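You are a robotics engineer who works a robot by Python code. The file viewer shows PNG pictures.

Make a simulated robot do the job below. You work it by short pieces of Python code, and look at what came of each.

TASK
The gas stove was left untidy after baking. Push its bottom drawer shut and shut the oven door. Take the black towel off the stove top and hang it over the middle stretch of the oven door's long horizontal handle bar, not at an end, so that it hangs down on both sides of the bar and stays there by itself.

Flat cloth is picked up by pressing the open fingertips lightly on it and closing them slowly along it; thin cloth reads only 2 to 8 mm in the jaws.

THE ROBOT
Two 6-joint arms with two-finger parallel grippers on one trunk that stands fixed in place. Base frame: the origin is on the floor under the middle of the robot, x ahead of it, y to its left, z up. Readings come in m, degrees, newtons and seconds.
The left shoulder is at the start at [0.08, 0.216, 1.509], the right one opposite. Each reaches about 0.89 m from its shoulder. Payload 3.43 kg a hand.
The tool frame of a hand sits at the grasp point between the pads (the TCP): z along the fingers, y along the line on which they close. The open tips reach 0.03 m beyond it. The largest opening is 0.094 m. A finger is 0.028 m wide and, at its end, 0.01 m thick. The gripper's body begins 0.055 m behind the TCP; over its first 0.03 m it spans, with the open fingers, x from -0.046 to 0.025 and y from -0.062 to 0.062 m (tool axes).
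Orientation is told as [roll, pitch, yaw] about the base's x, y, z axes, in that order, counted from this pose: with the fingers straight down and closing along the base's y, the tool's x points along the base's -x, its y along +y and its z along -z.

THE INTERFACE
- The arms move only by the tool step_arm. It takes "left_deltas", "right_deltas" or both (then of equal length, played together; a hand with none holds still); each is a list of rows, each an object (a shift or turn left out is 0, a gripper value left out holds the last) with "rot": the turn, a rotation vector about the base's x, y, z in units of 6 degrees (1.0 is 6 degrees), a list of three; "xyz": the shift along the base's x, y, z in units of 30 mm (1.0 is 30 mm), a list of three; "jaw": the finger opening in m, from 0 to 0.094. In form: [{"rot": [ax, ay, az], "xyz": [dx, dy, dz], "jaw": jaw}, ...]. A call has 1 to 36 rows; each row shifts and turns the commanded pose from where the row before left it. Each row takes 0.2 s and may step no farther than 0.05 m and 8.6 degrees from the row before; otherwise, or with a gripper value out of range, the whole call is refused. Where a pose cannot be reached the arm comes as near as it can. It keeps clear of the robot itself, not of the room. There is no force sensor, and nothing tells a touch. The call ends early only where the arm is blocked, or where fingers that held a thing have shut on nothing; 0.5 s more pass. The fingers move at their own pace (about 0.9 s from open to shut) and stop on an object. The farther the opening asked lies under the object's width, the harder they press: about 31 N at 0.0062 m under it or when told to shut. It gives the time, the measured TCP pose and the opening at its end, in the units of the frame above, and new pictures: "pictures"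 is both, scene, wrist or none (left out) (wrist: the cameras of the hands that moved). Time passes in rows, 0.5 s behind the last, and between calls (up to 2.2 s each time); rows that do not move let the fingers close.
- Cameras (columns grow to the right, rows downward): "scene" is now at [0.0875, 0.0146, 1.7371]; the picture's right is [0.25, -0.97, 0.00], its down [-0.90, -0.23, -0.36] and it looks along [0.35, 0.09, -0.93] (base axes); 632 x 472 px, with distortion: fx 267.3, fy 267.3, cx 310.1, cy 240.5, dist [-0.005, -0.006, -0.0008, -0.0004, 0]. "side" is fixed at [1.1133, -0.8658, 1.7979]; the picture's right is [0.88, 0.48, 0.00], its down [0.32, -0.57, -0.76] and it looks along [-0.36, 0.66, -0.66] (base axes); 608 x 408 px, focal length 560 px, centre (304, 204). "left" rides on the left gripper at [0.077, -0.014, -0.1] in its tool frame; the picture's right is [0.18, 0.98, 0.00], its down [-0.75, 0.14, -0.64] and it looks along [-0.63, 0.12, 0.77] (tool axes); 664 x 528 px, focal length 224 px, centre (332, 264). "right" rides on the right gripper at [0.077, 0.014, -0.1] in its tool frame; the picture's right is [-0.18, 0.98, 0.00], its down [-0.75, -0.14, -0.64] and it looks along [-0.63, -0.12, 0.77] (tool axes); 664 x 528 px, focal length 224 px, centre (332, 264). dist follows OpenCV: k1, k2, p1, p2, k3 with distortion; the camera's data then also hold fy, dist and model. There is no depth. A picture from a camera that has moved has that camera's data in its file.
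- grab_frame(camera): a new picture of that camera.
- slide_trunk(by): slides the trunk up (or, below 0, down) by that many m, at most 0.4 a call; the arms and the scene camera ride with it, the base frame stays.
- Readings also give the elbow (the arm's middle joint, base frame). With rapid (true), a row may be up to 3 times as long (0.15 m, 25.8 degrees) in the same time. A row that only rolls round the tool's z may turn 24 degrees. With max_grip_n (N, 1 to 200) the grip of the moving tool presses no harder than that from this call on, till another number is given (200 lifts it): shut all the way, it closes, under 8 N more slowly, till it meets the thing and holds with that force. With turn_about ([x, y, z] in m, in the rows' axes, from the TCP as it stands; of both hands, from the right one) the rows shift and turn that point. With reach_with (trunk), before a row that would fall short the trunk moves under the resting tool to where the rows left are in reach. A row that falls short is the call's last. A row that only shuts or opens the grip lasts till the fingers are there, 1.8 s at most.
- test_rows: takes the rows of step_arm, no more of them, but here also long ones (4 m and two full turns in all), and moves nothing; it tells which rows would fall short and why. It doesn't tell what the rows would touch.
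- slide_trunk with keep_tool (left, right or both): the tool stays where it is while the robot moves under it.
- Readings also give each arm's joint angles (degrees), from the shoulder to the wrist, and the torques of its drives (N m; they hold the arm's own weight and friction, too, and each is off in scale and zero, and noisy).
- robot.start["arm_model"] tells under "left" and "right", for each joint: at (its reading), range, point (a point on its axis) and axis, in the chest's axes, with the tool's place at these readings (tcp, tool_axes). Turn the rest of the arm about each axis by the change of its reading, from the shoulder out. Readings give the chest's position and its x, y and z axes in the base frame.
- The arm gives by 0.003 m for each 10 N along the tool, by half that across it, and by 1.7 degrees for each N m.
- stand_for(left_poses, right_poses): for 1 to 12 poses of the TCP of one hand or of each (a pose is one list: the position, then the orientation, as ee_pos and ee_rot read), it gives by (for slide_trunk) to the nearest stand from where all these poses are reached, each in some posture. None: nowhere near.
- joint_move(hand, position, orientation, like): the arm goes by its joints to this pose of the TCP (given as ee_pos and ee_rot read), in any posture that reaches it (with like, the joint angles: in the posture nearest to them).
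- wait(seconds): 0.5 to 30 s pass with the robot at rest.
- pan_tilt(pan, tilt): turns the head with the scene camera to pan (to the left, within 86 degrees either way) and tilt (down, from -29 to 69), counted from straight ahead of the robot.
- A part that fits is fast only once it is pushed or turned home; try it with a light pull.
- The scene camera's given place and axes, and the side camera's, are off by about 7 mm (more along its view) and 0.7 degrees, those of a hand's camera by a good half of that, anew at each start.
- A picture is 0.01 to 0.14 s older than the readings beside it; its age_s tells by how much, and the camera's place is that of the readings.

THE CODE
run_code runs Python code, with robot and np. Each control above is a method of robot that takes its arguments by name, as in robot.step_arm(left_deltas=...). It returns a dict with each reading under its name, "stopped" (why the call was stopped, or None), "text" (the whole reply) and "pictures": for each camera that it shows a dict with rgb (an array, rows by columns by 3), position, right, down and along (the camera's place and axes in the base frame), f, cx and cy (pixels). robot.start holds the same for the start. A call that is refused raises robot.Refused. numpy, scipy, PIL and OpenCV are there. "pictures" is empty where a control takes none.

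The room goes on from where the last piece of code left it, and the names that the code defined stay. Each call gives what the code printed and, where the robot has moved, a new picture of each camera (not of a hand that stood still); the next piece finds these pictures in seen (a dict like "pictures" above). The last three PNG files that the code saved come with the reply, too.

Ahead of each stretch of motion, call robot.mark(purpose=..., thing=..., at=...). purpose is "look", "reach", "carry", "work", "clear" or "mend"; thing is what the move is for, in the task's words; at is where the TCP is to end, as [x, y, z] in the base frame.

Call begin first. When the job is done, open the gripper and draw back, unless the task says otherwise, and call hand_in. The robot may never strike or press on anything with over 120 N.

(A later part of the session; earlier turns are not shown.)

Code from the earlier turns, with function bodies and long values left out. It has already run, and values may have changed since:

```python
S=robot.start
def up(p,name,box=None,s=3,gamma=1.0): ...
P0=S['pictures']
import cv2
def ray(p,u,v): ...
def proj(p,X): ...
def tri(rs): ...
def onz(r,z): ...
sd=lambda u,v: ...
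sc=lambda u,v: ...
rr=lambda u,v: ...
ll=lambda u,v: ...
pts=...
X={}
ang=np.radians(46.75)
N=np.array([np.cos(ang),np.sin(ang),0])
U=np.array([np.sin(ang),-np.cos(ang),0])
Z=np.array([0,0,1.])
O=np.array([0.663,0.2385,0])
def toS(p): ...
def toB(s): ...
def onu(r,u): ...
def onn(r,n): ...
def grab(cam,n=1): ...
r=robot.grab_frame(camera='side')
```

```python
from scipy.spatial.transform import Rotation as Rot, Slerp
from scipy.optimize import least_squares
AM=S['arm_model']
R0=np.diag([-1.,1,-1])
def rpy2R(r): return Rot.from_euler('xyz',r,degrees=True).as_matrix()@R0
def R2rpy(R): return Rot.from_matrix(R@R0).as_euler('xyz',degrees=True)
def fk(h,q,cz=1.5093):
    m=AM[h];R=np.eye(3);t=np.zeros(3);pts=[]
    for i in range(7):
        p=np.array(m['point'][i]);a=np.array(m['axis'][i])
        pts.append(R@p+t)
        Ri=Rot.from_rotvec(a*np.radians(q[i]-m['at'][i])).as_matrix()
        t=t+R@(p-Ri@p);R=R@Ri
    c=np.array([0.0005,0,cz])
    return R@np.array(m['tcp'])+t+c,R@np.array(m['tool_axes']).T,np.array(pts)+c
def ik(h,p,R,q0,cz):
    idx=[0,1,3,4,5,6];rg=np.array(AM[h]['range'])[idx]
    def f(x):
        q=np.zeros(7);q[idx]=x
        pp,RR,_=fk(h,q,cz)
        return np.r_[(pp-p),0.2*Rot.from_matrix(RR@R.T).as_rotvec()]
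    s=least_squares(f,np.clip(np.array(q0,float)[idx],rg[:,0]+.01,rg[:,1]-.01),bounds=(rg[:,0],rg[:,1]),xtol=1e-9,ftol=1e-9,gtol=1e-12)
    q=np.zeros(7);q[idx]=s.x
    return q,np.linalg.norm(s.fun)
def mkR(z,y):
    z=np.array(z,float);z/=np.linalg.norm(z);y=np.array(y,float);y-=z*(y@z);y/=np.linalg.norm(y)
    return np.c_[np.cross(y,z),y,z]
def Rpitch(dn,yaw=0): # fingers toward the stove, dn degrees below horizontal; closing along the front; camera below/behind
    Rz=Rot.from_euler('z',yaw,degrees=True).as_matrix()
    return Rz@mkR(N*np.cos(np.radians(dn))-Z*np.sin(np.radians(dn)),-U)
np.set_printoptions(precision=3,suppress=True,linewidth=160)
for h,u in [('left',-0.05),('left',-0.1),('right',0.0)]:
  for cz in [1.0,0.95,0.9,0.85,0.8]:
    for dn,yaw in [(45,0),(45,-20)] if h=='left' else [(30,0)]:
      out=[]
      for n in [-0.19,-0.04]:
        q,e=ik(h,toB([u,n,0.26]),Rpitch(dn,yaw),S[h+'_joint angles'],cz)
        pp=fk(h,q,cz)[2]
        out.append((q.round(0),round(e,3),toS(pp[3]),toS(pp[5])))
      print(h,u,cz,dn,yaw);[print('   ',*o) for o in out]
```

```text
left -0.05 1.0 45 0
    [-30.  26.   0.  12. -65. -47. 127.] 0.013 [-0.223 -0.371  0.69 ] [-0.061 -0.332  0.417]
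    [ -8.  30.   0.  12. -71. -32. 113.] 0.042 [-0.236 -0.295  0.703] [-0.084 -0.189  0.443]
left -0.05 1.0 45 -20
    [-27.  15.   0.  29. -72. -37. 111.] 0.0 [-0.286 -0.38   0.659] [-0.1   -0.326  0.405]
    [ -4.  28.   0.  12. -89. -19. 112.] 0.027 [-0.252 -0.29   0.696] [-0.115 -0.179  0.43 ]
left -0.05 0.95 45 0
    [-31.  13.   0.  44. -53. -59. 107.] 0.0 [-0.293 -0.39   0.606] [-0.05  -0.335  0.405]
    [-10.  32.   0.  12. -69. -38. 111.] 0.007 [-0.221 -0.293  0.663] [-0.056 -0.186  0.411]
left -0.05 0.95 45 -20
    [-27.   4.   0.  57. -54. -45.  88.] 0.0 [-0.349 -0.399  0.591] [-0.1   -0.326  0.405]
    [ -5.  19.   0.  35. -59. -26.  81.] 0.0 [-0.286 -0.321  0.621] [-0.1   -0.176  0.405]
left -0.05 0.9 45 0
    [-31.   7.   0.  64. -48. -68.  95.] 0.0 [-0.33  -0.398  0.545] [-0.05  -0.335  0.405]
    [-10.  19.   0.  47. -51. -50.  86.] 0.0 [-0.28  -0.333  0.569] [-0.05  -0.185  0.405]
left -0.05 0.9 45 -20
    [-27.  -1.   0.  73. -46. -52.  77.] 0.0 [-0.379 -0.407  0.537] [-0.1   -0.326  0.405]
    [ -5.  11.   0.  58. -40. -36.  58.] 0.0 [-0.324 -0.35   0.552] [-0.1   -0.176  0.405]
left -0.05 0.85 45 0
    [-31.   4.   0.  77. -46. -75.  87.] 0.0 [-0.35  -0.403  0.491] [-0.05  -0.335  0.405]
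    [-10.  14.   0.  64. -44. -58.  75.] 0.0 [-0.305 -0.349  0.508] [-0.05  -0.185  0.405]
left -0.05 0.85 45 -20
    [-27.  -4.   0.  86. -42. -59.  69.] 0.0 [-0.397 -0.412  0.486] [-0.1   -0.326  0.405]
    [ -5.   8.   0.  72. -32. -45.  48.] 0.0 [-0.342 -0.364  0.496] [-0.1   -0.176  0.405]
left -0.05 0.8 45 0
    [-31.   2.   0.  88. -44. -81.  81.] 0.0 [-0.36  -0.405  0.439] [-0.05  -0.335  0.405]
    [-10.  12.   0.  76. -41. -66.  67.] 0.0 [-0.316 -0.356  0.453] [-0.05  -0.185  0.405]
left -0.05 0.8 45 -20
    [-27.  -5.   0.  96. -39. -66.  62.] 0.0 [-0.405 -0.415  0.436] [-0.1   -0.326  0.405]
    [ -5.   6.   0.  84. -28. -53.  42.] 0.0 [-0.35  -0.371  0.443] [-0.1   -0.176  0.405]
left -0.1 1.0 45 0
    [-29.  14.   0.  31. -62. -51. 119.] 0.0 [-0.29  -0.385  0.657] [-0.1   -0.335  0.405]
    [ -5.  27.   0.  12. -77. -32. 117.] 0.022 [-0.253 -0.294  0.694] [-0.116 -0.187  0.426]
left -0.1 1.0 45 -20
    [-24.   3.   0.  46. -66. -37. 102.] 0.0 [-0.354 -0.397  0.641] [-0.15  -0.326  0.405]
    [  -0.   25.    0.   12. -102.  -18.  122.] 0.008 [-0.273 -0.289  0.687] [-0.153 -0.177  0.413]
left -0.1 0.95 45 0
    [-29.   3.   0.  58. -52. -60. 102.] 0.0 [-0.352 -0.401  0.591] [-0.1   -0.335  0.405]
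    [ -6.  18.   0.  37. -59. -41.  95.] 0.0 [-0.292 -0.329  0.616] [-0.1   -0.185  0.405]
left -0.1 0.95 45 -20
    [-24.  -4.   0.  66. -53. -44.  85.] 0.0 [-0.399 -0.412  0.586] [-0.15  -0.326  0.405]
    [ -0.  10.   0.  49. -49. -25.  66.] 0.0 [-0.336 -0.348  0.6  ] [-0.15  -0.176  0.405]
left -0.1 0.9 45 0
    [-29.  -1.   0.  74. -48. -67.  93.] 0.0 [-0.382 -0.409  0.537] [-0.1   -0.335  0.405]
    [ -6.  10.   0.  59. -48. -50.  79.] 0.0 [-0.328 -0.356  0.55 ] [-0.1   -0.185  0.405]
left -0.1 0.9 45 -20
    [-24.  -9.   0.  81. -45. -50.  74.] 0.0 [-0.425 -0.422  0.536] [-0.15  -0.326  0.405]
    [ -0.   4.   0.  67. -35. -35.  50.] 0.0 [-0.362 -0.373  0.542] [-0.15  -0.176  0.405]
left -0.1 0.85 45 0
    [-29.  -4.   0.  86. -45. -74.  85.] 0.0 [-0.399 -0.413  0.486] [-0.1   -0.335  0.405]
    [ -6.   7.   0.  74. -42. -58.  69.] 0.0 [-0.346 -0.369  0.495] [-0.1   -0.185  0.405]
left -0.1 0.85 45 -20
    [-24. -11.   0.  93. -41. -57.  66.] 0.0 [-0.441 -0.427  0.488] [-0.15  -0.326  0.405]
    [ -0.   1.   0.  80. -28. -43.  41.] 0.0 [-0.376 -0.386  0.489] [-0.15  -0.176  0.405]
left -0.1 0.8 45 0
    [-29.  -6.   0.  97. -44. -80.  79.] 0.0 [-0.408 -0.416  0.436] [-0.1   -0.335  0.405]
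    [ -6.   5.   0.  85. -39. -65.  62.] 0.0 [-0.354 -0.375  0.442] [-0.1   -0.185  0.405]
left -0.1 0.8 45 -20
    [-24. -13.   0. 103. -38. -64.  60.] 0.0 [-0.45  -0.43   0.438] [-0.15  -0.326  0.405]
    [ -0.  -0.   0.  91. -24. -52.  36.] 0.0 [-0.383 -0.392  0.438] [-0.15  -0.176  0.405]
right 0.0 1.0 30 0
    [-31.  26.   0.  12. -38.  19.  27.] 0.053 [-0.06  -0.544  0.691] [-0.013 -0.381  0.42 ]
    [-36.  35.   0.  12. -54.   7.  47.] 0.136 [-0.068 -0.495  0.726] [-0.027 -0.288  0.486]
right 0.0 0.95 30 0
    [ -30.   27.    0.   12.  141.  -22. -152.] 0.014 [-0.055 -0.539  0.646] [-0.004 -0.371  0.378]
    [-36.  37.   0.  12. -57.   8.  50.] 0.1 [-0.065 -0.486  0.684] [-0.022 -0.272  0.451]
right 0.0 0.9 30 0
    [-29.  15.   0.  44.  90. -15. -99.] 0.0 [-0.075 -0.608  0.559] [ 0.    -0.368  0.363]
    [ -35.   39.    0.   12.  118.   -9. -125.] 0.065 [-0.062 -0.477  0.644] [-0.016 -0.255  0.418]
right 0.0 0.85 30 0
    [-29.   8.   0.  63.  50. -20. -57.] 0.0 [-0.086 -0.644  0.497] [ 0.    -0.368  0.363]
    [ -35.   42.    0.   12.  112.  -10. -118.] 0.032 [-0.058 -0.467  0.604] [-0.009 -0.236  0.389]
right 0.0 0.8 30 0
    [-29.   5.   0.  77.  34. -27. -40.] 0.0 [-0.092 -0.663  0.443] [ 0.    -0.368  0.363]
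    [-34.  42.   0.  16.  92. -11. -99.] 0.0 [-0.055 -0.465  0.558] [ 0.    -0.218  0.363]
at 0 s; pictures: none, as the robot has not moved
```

```python
from scipy.interpolate import PchipInterpolator
last=S
def pose(h,r=None):
    r=r or last
    return np.array(r[h+'_ee_pos']),rpy2R(r[h+'_ee_rot'])
def path(p0,Ra,wps,step=0.035,rstep=7.0,ease=True):
    # wps: list of (pos_base,R,jaw or None); smooth curve through them
    Ps=[np.array(p0)]+[np.array(w[0]) for w in wps];Rs=Rot.from_matrix([Ra]+[w[1] for w in wps])
    c=[max(np.linalg.norm(Ps[i+1]-Ps[i])/step,np.degrees((Rs[i+1]*Rs[i].inv()).magnitude())/rstep,1e-3) for i in range(len(wps))]
    T=np.r_[0,np.cumsum(c)];n=max(1,int(np.ceil(T[-1])))
    if ease and n>3:
        w=np.ones(n+1);w[0]=w[-1]=0.5
    else: w=np.ones(n)
    ts=np.minimum(np.cumsum(w)/w.sum()*T[-1],T[-1])
    f=PchipInterpolator(T,np.array(Ps));sl=Slerp(T,Rs)
    return [(f(t),sl(t).as_matrix(),wps[min(max(np.searchsorted(T,t)-1,0),len(wps)-1)][2]) for t in ts]
def torows(p0,Ra,pp):
    rows=[];p=np.array(p0);R=Ra
    for q,Rq,j in pp:
        row={'xyz':[float(x) for x in (q-p)/0.03],'rot':[float(x) for x in np.degrees(Rot.from_matrix(Rq@R.T).as_rotvec())/6]}
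        if j is not None: row['jaw']=float(j)
        rows.append(row);p,R=q,Rq
    return rows
def plan(h,wps,show=True,**k):
    p0,Ra=pose(h);pp=path(p0,Ra,wps,**k)
    if show: check(h,pp,last[h+'_joint angles'],last['chest position'][2])
    return torows(p0,Ra,pp)
def check(h,pp,q,cz):
    for p,R,j in pp:
        q,e=ik(h,p,R,q,cz);js=fk(h,q,cz)[2]
        print(toS(p),q.round(0),round(e,4),'elb',toS(js[3]),'wr',toS(js[5]))
    return q
LOG=[]
def rep(r,h='left'):
    global last
    last=r;LOG.append(r)
    print('t',r['time_s'],'stopped',r['stopped'],'S',toS(r[h+'_ee_pos']).round(4).tolist(),'rot',r[h+'_ee_rot'],'open',r[h+'_opening'],'cz',r['chest position'][2])
    print('  q',r[h+'_joint angles'],'tau',r[h+'_joint torques'])
    return r
Rd=Rpitch(35)
rows=plan('left',[(toB([-0.16,-0.16,1.03]),Slerp([0,1],Rot.from_matrix([pose('left')[1],Rd]))(0.55).as_matrix(),0.0),(toB([-0.11,-0.245,0.86]),Rd,0.0)])
print(robot.test_rows(left_deltas=rows)['text'])
q=check('left',path(toB([-0.11,-0.245,0.2]),Rd,[(toB([-0.11,-0.03,0.2]),Rd,0)]),[-35,0,0,55,-55,-60,105],0.85)
```

```text
[-0.215 -0.015  1.072] [  21.   16.    0.  100.   -0. -113.  -19.] 0.0 elb [-0.35  -0.294  1.171] wr [-0.219 -0.023  1.277]
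[-0.205 -0.047  1.069] [  17.   10.    0.  108.   -1. -110.  -12.] 0.0 elb [-0.361 -0.332  1.158] wr [-0.214 -0.072  1.272]
[-0.194 -0.077  1.063] [  13.    3.    0.  114.   -4. -105.   -4.] 0.0 elb [-0.376 -0.368  1.15 ] wr [-0.209 -0.12   1.263]
[-0.184 -0.104  1.056] [  7.  -2.   0. 118.  -7. -99.   5.] 0.0 elb [-0.394 -0.398  1.146] wr [-0.202 -0.165  1.25 ]
[-0.174 -0.129  1.046] [  1.  -7.   0. 120. -12. -93.  14.] 0.0 elb [-0.414 -0.421  1.145] wr [-0.194 -0.207  1.235]
[-0.165 -0.151  1.035] [ -6. -11.   0. 120. -18. -87.  26.] 0.0 elb [-0.434 -0.435  1.147] wr [-0.185 -0.246  1.216]
[-0.155 -0.169  1.023] [-13. -13.   0. 118. -24. -83.  37.] 0.0 elb [-0.448 -0.439  1.148] wr [-0.175 -0.279  1.195]
[-0.146 -0.187  1.004] [-20. -14.   0. 114. -31. -80.  49.] 0.0 elb [-0.457 -0.437  1.149] wr [-0.164 -0.309  1.168]
[-0.137 -0.203  0.98 ] [-26. -14.   0. 108. -38. -78.  62.] 0.0 elb [-0.458 -0.431  1.149] wr [-0.153 -0.337  1.134]
[-0.129 -0.218  0.95 ] [-32. -13.   0. 100. -44. -76.  76.] 0.0 elb [-0.451 -0.424  1.148] wr [-0.141 -0.362  1.095]
[-0.121 -0.23   0.916] [-37. -10.   0.  89. -50. -76.  89.] 0.0 elb [-0.432 -0.419  1.146] wr [-0.129 -0.385  1.05 ]
[-0.114 -0.241  0.879] [-41.  -5.   0.  75. -55. -76. 103.] 0.0 elb [-0.402 -0.416  1.145] wr [-0.117 -0.405  1.002]
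[-0.11  -0.245  0.86 ] [-43.  -2.   0.  66. -58. -75. 111.] 0.0 elb [-0.382 -0.416  1.146] wr [-0.11  -0.413  0.978]
every row is in reach
[-0.11 -0.23  0.2 ] [-40.  -1.   0.  66. -59. -73. 109.] 0.0 elb [-0.381 -0.414  0.487] wr [-0.11  -0.398  0.318]
[-0.11  -0.199  0.2  ] [-34.  -1.   0.  65. -60. -69. 107.] 0.0 elb [-0.377 -0.411  0.487] wr [-0.11  -0.367  0.318]
[-0.11  -0.168  0.2  ] [-28.   0.   0.  64. -62. -64. 104.] 0.0 elb [-0.371 -0.406  0.488] wr [-0.11  -0.336  0.318]
[-0.11  -0.138  0.2  ] [-23.   2.   0.  62. -63. -60. 102.] 0.0 elb [-0.363 -0.399  0.489] wr [-0.11  -0.305  0.318]
[-0.11  -0.107  0.2  ] [-18.   4.   0.  60. -64. -55. 100.] 0.0 elb [-0.353 -0.389  0.491] wr [-0.11  -0.275  0.318]
[-0.11  -0.076  0.2  ] [-13.   7.   0.  56. -65. -51.  99.] 0.0 elb [-0.341 -0.377  0.494] wr [-0.11  -0.244  0.318]
[-0.11  -0.045  0.2  ] [ -9.  10.   0.  52. -67. -48.  98.] 0.0 elb [-0.328 -0.361  0.499] wr [-0.11  -0.213  0.318]
[-0.11 -0.03  0.2 ] [ -7.  12.   0.  50. -68. -46.  98.] 0.0 elb [-0.321 -0.352  0.503] wr [-0.11  -0.198  0.318]
at 0 s; pictures: scene, side
```

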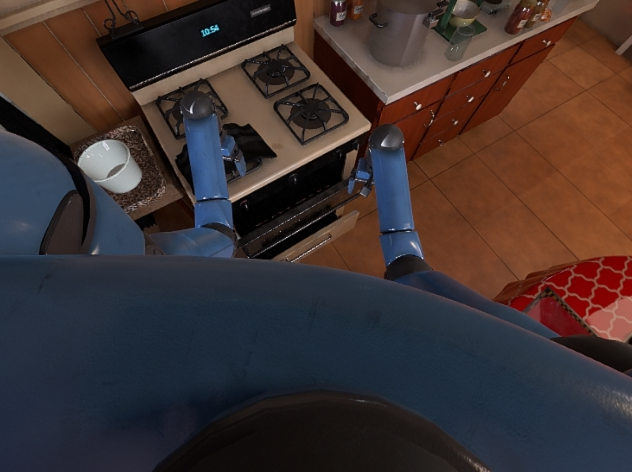

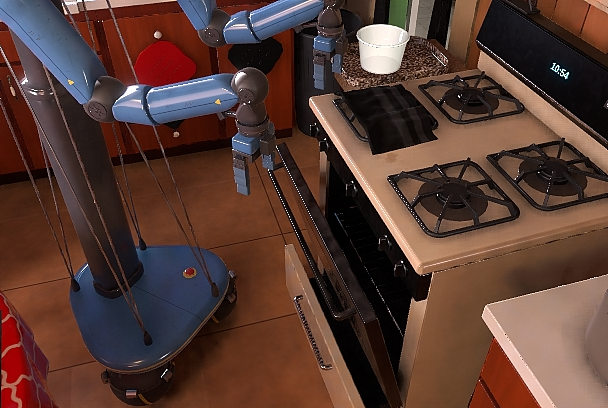

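```python
s3=lambda u,v:ray(P0['side'],u/3,v/3)
def mir(r): o,d=r; m=np.array([1,-1,1]); return o*m,d*m
print('front anchor',tri([s3(646,880),mir(s3(444,1024))]))
print('rear anchor',tri([s3(428,742),mir(s3(228,866))]))
def plane(r1,r2): n=np.cross(r1[1],r2[1]); n/=np.linalg.norm(n); return n,n@r1[0]
for (a,b) in [((378,375),(0,140)),((386,375),(145,200)),((200,30),(0,140)),((250,0),(145,200))]:
    n1,d1=plane(s3(640,850),s3(*a)); n2,d2=plane(mir(s3(436,995)),mir(s3(*b)))
    print([np.linalg.solve([n1,n2,Z],[d1,d2,z]) for z in (0.3,0.5,0.8,1.2)])
```

```text
front anchor (array([0.162, 0.148, 0.227]), [0.0326, 0.0326])
rear anchor (array([-0.147,  0.142,  0.316]), [0.0257, 0.0257])
[array([0.153, 0.159, 0.3  ]), array([0.088, 0.147, 0.5  ]), array([-0.01 ,  0.129,  0.8  ]), array([-0.141,  0.104,  1.2  ])]
[array([0.152, 0.16 , 0.3  ]), array([0.107, 0.138, 0.5  ]), array([0.039, 0.104, 0.8  ]), array([-0.052,  0.058,  1.2  ])]
[array([0.154, 0.159, 0.3  ]), array([0.09 , 0.148, 0.5  ]), array([-0.005,  0.132,  0.8  ]), array([-0.131,  0.109,  1.2  ])]
[array([0.155, 0.162, 0.3  ]), array([0.118, 0.145, 0.5  ]), array([0.062, 0.119, 0.8  ]), array([-0.012,  0.085,  1.2  ])]
at 0 s; pictures: none, as the robot has not moved
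```

```python
cab=np.array([np.array([0.165,0.16,0.25])*(1-t)+t*np.array([-0.012,0.085,1.2]) for t in np.linspace(0,1,60)])
def armpts(h,q,cz):
    p,R,js=fk(h,q,cz);ch=[js[1],js[3],js[4],js[5],p+0.03*R[:,2]]
    return np.vstack([np.linspace(a,b,12) for a,b in zip(ch[:-1],ch[1:])]+[(p+R@[0.077,0,-0.1])[None]])
from scipy.spatial.distance import cdist
for cz,z,dn,yaw,u0,u in [(0.88,0.2,40,-10,0.0,-0.04),(0.87,0.2,35,-15,0.02,-0.03),(0.87,0.2,35,-20,0.03,-0.01),(0.87,0.2,35,0,-0.03,-0.07),(0.88,0.2,40,0,-0.03,-0.07)]:
    print(cz,z,dn,yaw);q=[-35,10,0,45,-55,-60,105]
    for uu,n in [(u0,-0.235),(u,-0.14),(u,-0.02)]:
        q,e=ik('left',toB([uu,n,z]),Rpitch(dn,yaw),q,cz);A=armpts('left',q,cz)
        print('  ',q.round(0),round(e,3),'cable',cdist(A[8:],cab).min().round(3),'right',cdist(A,armpts('right',S['right_joint angles'],cz)).min().round(3),'wr',fk('left',q,cz)[2][5])
```

```text
0.88 0.2 40 -10
   [-39.  18.   0.  37. -61. -58. 112.] 0.0 cable 0.07 right 0.167 wr [ 0.376 -0.027  0.332]
   [-24.  13.   0.  45. -63. -48. 101.] 0.0 cable 0.079 right 0.185 wr [0.412 0.07  0.332]
   [ -8.  31.   0.  12. -84. -32. 115.] 0.005 cable 0.163 right 0.22 wr [0.491 0.16  0.336]
0.87 0.2 35 -15
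   [-40.  20.   0.  32. -69. -57. 116.] 0.0 cable 0.073 right 0.161 wr [ 0.374 -0.035  0.318]
   [-25.  12.   0.  45. -71. -46. 105.] 0.0 cable 0.071 right 0.192 wr [0.402 0.069 0.318]
   [ -8.  31.   0.  12. -97. -32. 124.] 0.003 cable 0.158 right 0.221 wr [0.483 0.158 0.321]
0.87 0.2 35 -20
   [-40.  19.   0.  34. -71. -53. 113.] 0.0 cable 0.071 right 0.159 wr [ 0.374 -0.029  0.318]
   [-24.  13.   0.  43. -74. -41. 104.] 0.0 cable 0.078 right 0.185 wr [0.41  0.068 0.318]
   [  -8.   31.    0.   12. -100.  -27.  124.] 0.007 cable 0.16 right 0.22 wr [0.489 0.158 0.325]
0.87 0.2 35 0
   [-41.  18.   0.  36. -62. -69. 120.] 0.0 cable 0.066 right 0.179 wr [ 0.365 -0.034  0.318]
   [-26.  12.   0.  45. -66. -58. 111.] 0.0 cable 0.071 right 0.19 wr [0.401 0.062 0.318]
   [ -9.  31.   0.  12. -85. -42. 124.] 0.003 cable 0.156 right 0.216 wr [0.482 0.151 0.32 ]
0.88 0.2 40 0
   [-40.  17.   0.  38. -57. -66. 116.] 0.0 cable 0.068 right 0.176 wr [ 0.373 -0.026  0.332]
   [-24.  12.   0.  46. -61. -56. 106.] 0.0 cable 0.075 right 0.188 wr [0.409 0.07  0.332]
   [ -8.  31.   0.  12. -79. -39. 118.] 0.003 cable 0.162 right 0.22 wr [0.489 0.159 0.335]
at 0 s; pictures: none, as the robot has not moved
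```

```python
Rd=Rpitch(40,-10)
wps=[(toB([-0.125,-0.15,1.01]),Slerp([0,1],Rot.from_matrix([pose('left')[1],Rd]))(0.5).as_matrix(),0.0),(toB([0.01,-0.235,0.834]),Rd,0.0)]
pp=path(*pose('left'),wps);q=S['left_joint angles'];ds=[]
for p,R,j in pp:
    q,e=ik('left',p,R,q,1.5093);ds.append(cdist(armpts('left',q,1.5093),armpts('right',S['right_joint angles'],1.5093)).min())
print(np.array(ds),q)
rows=torows(*pose('left'),pp);t=robot.test_rows(left_deltas=rows)['text'];print(t)
if min(ds)>0.15 and 'every row' in t:
    robot.mark(purpose='reach',thing='bottom drawer',at=toB([-0.06,-0.14,0.2]).tolist())
    r1=rep(robot.step_arm(left_deltas=rows,pictures='both'))
    P1=dict(r1['pictures']);print(P1.keys())
    P1['side']=grab('side')
```

```text
[0.387 0.37  0.349 0.315 0.281 0.248 0.219 0.192 0.168 0.152 0.149 0.157 0.154 0.157] [-39.4    19.314   0.     35.311 -60.646 -58.555 111.874]
every row is in reach
at 0 s; pictures: scene, side
```

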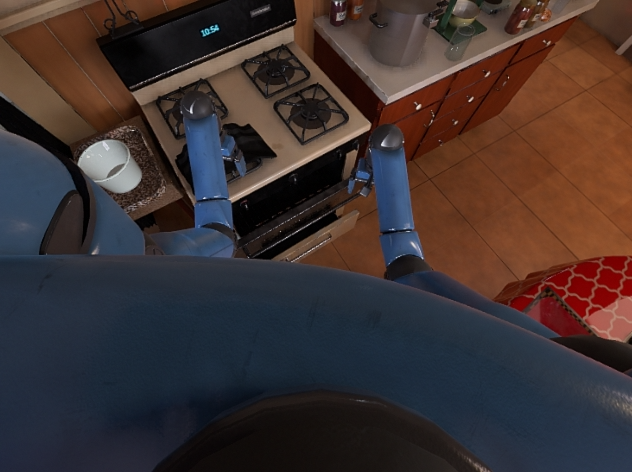

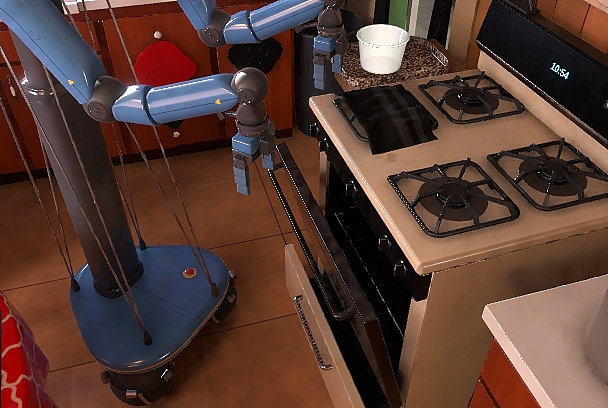

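```python
sl=Slerp([0,1],Rot.from_matrix([pose('left')[1],Rd]))
wps=[(toB([-0.16,-0.15,1.0]),sl(0.45).as_matrix(),0.0),(toB([-0.085,-0.215,0.885]),sl(0.8).as_matrix(),0.0),(toB([0.01,-0.235,0.834]),Rd,0.0)]
pp=path(*pose('left'),wps);q=S['left_joint angles'];ds=[]
for p,R,j in pp:
    q,e=ik('left',p,R,q,1.5093);ds.append(cdist(armpts('left',q,1.5093),armpts('right',S['right_joint angles'],1.5093)).min())
print(np.array(ds),q)
rows=torows(*pose('left'),pp);t=robot.test_rows(left_deltas=rows)['text'];print(t)
if min(ds)>0.15 and 'every row' in t:
    robot.mark(purpose='reach',thing='bottom drawer',at=toB([-0.06,-0.14,0.2]).tolist())
    r1=rep(robot.step_arm(left_deltas=rows,pictures='both'))
    P1=dict(r1['pictures']);print(P1.keys())
    P1['side']=grab('side')
```

```text
[0.389 0.375 0.356 0.324 0.294 0.266 0.24  0.219 0.206 0.2   0.196 0.186 0.165 0.157] [-39.4    19.314   0.     35.311 -60.646 -58.555 111.874]
every row is in reach
t 3.4 stopped None S [0.0119, -0.234, 0.8318] rot [0.2, -50.1, 36.7] open 0.0 cz 1.5078
  q [-39.3, 20.4, 0.0, 33.1, -61.4, -58.2, 113.0] tau [0.3, 16.4, -0.79, 6.07, -0.83, -0.42, -0.38]
dict_keys(['scene', 'left'])
at 3 s; pictures: scene, left, side
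```

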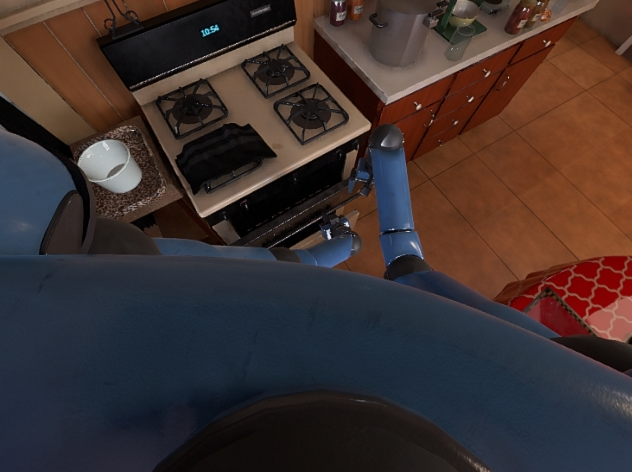

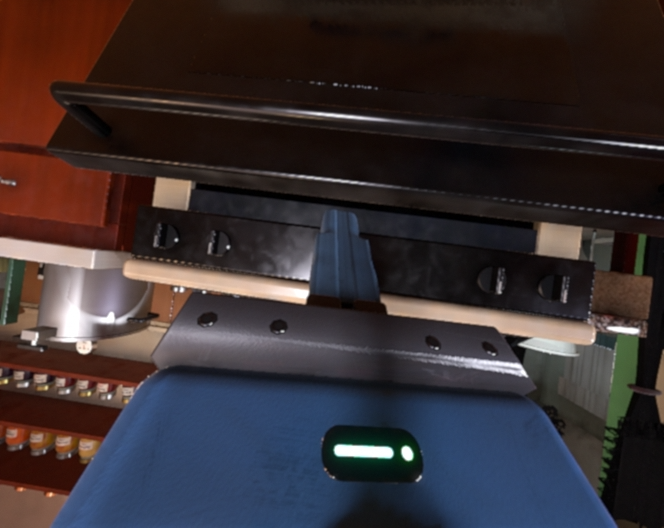

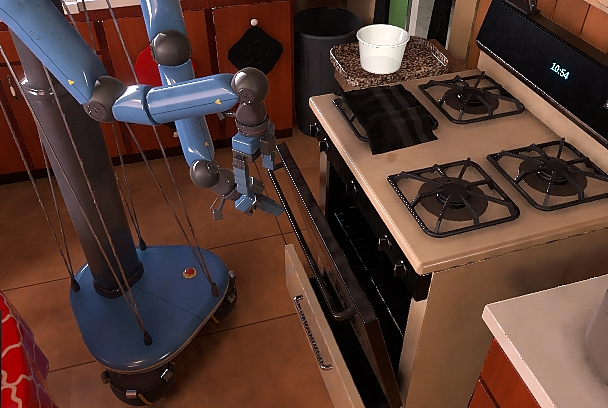

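```python
def line2(rs):
    # rays meeting a line parallel to U -> (n,z)
    A=[];b=[]
    for o,d in rs:
        s=toS(o);v=np.array([d@N,d[2]]);v/=np.linalg.norm(v);m=np.array([-v[1],v[0]])
        A.append(m);b.append(m@s[1:])
    A=np.array(A);b=np.array(b);x=np.linalg.lstsq(A,b,rcond=None)[0]
    return x,A@x-b
print(line2([ray(P1['left'],340,114),ll(420,270),rr(440,318),sd(190,730)]))
print('tip in side',proj(P1['side'],pose('left')[0]+0.03*pose('left')[1][:,2]),'left',proj(P1['left'],pose('left')[0]+0.03*pose('left')[1][:,2]),'scene',proj(P1['scene'],pose('left')[0]+0.03*pose('left')[1][:,2]))
up(P1['left'],'a.png',(0,40,664,370),2,0.55)
up(P1['scene'],'b.png',(150,90,390,270),6,0.55)
up(P1['side'],'c.png',(180,110,340,250),7,0.65)
```

```text
(array([-0.158,  0.699]), array([ 0.001,  0.001, -0.001, -0.   ]))
tip in side [281.133 211.668] left [331.477 228.969] scene [323.53  219.965]
at 3 s; pictures: a.png, b.png, c.png
```

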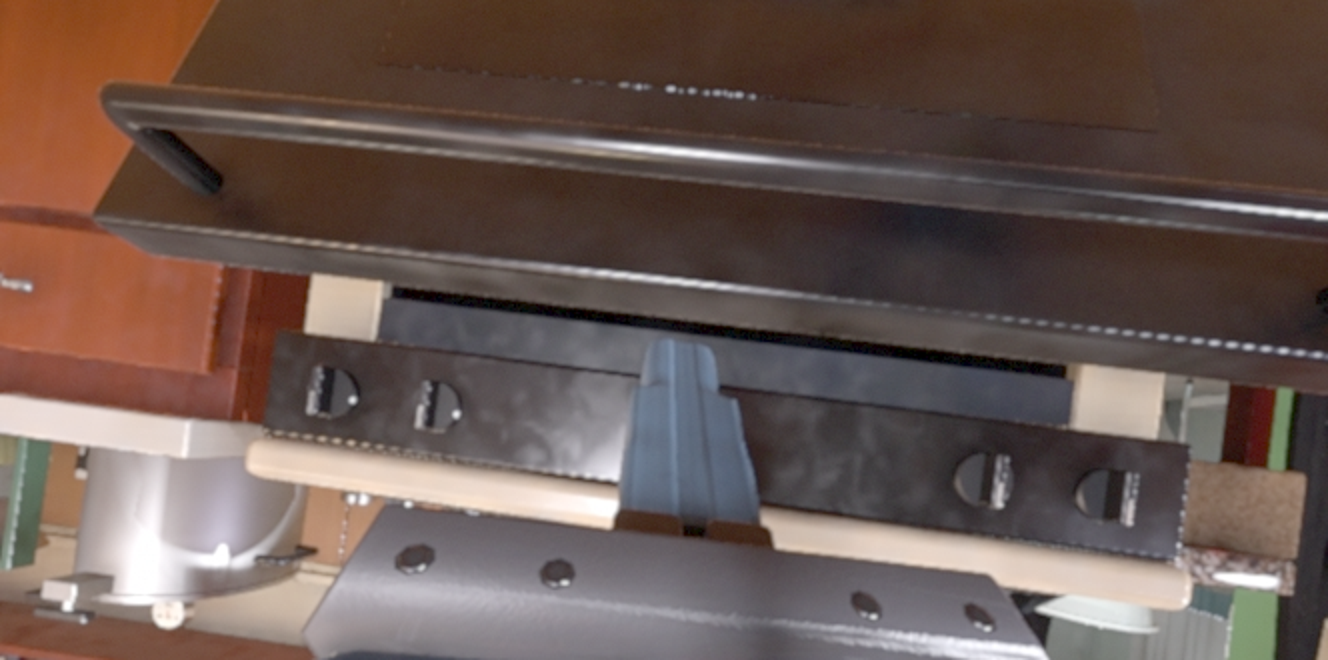

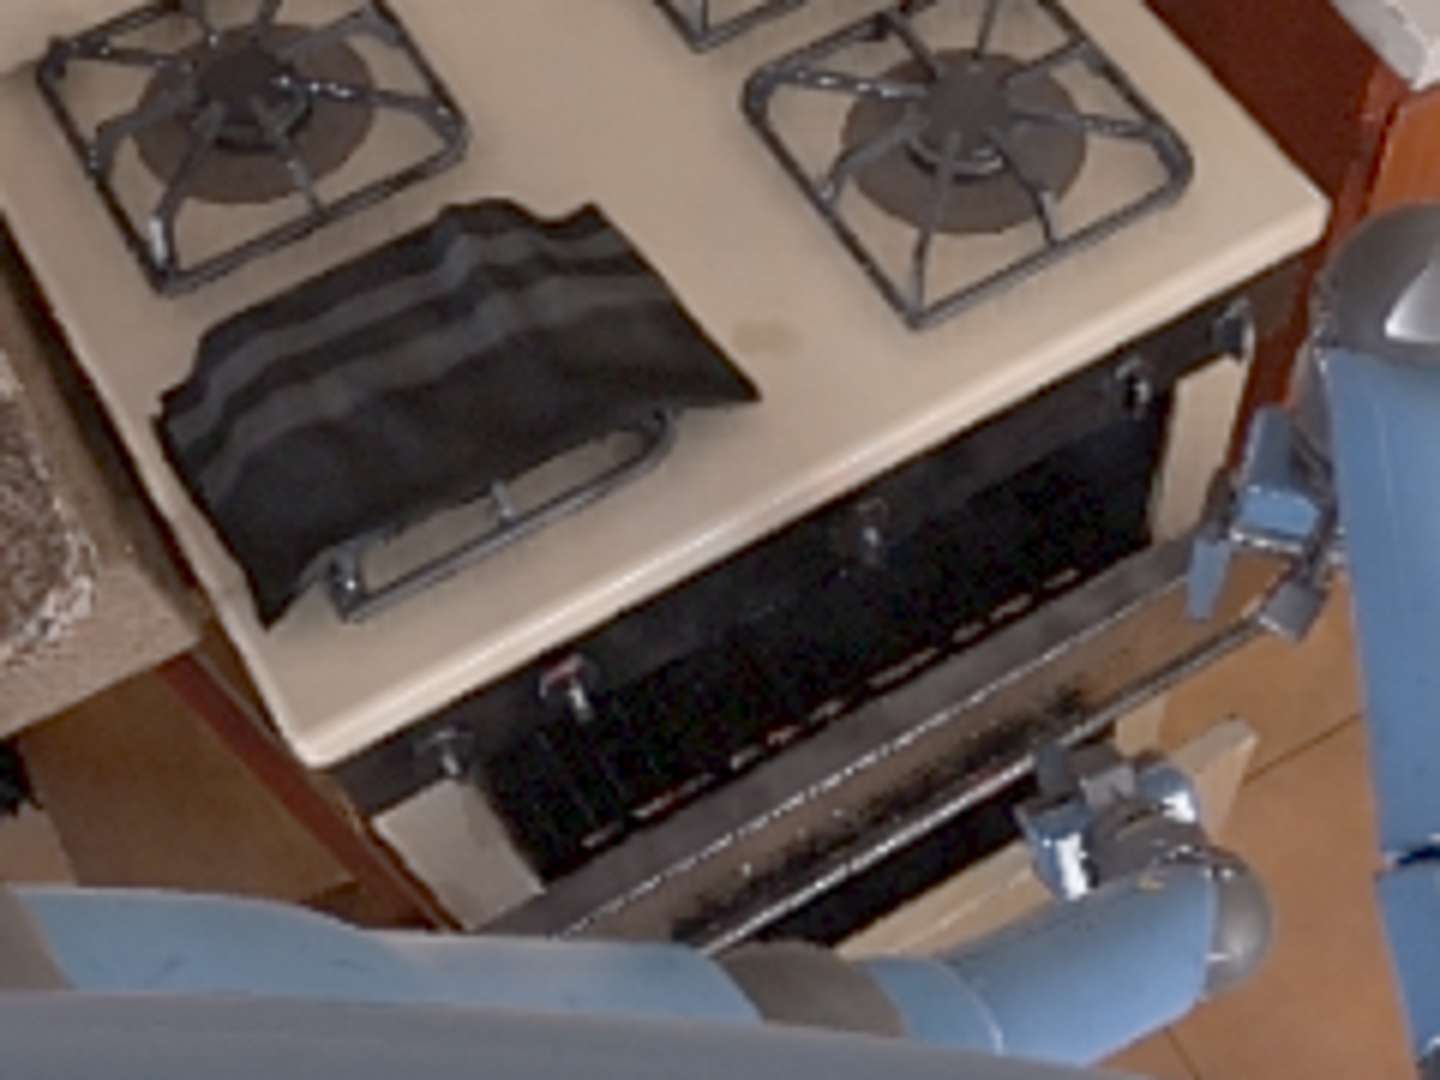

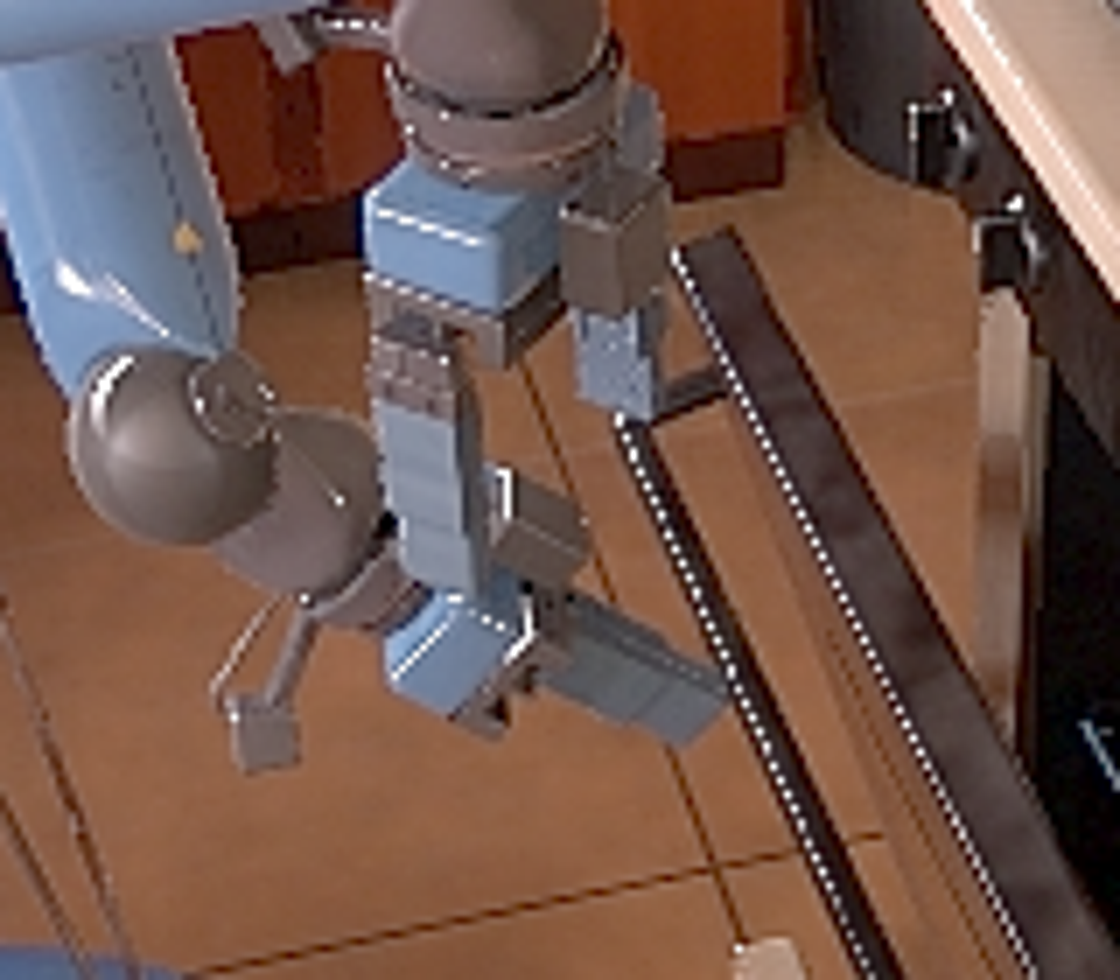

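```python
rep(robot.slide_trunk(by=-0.36))
P2={c:grab(c) for c in ['scene','left','right','side']}
```

```text
t 8.2 stopped None S [0.0114, -0.2348, 0.472] rot [0.3, -50.1, 36.6] open 0.0 cz 1.1481
  q [-39.4, 20.0, 0.0, 34.0, -61.1, -58.4, 112.5] tau [0.41, 17.97, -0.72, 4.83, -1.02, -0.26, -0.26]
at 8 s; pictures: scene, right, left, side
```

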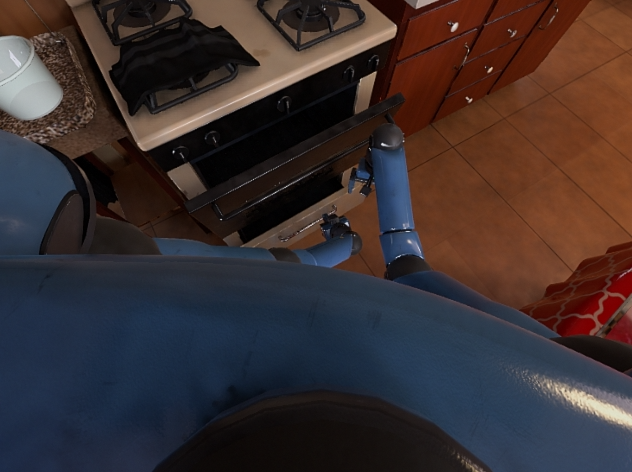

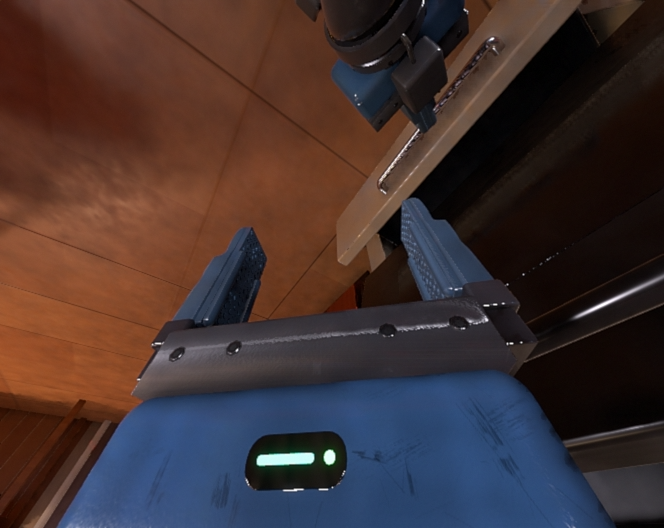

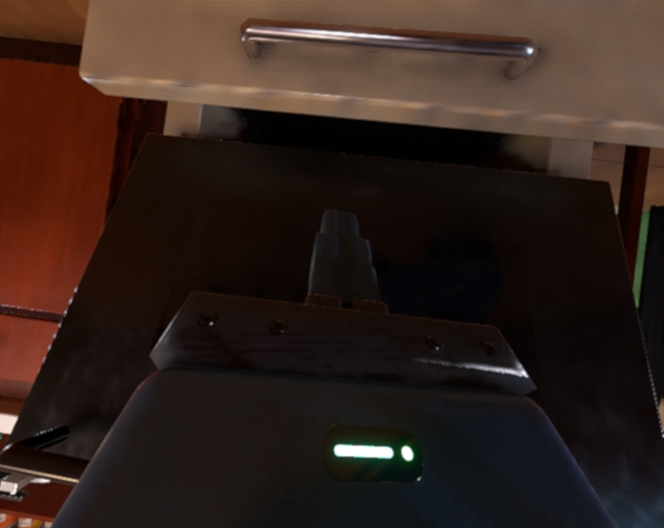

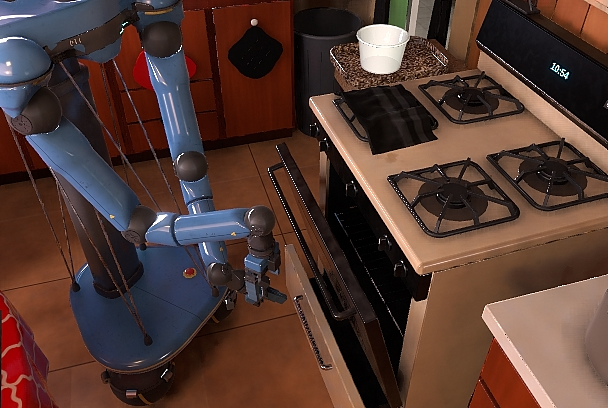

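```python
up(P2['left'],'a.png',(0,0,664,264),2,0.55)
up(P2['scene'],'b.png',(90,0,430,270),4,0.55)
up(P2['right'],'c.png',(320,0,664,300),3,0.55)
```

```text
at 8 s; pictures: a.png, b.png, c.png
```

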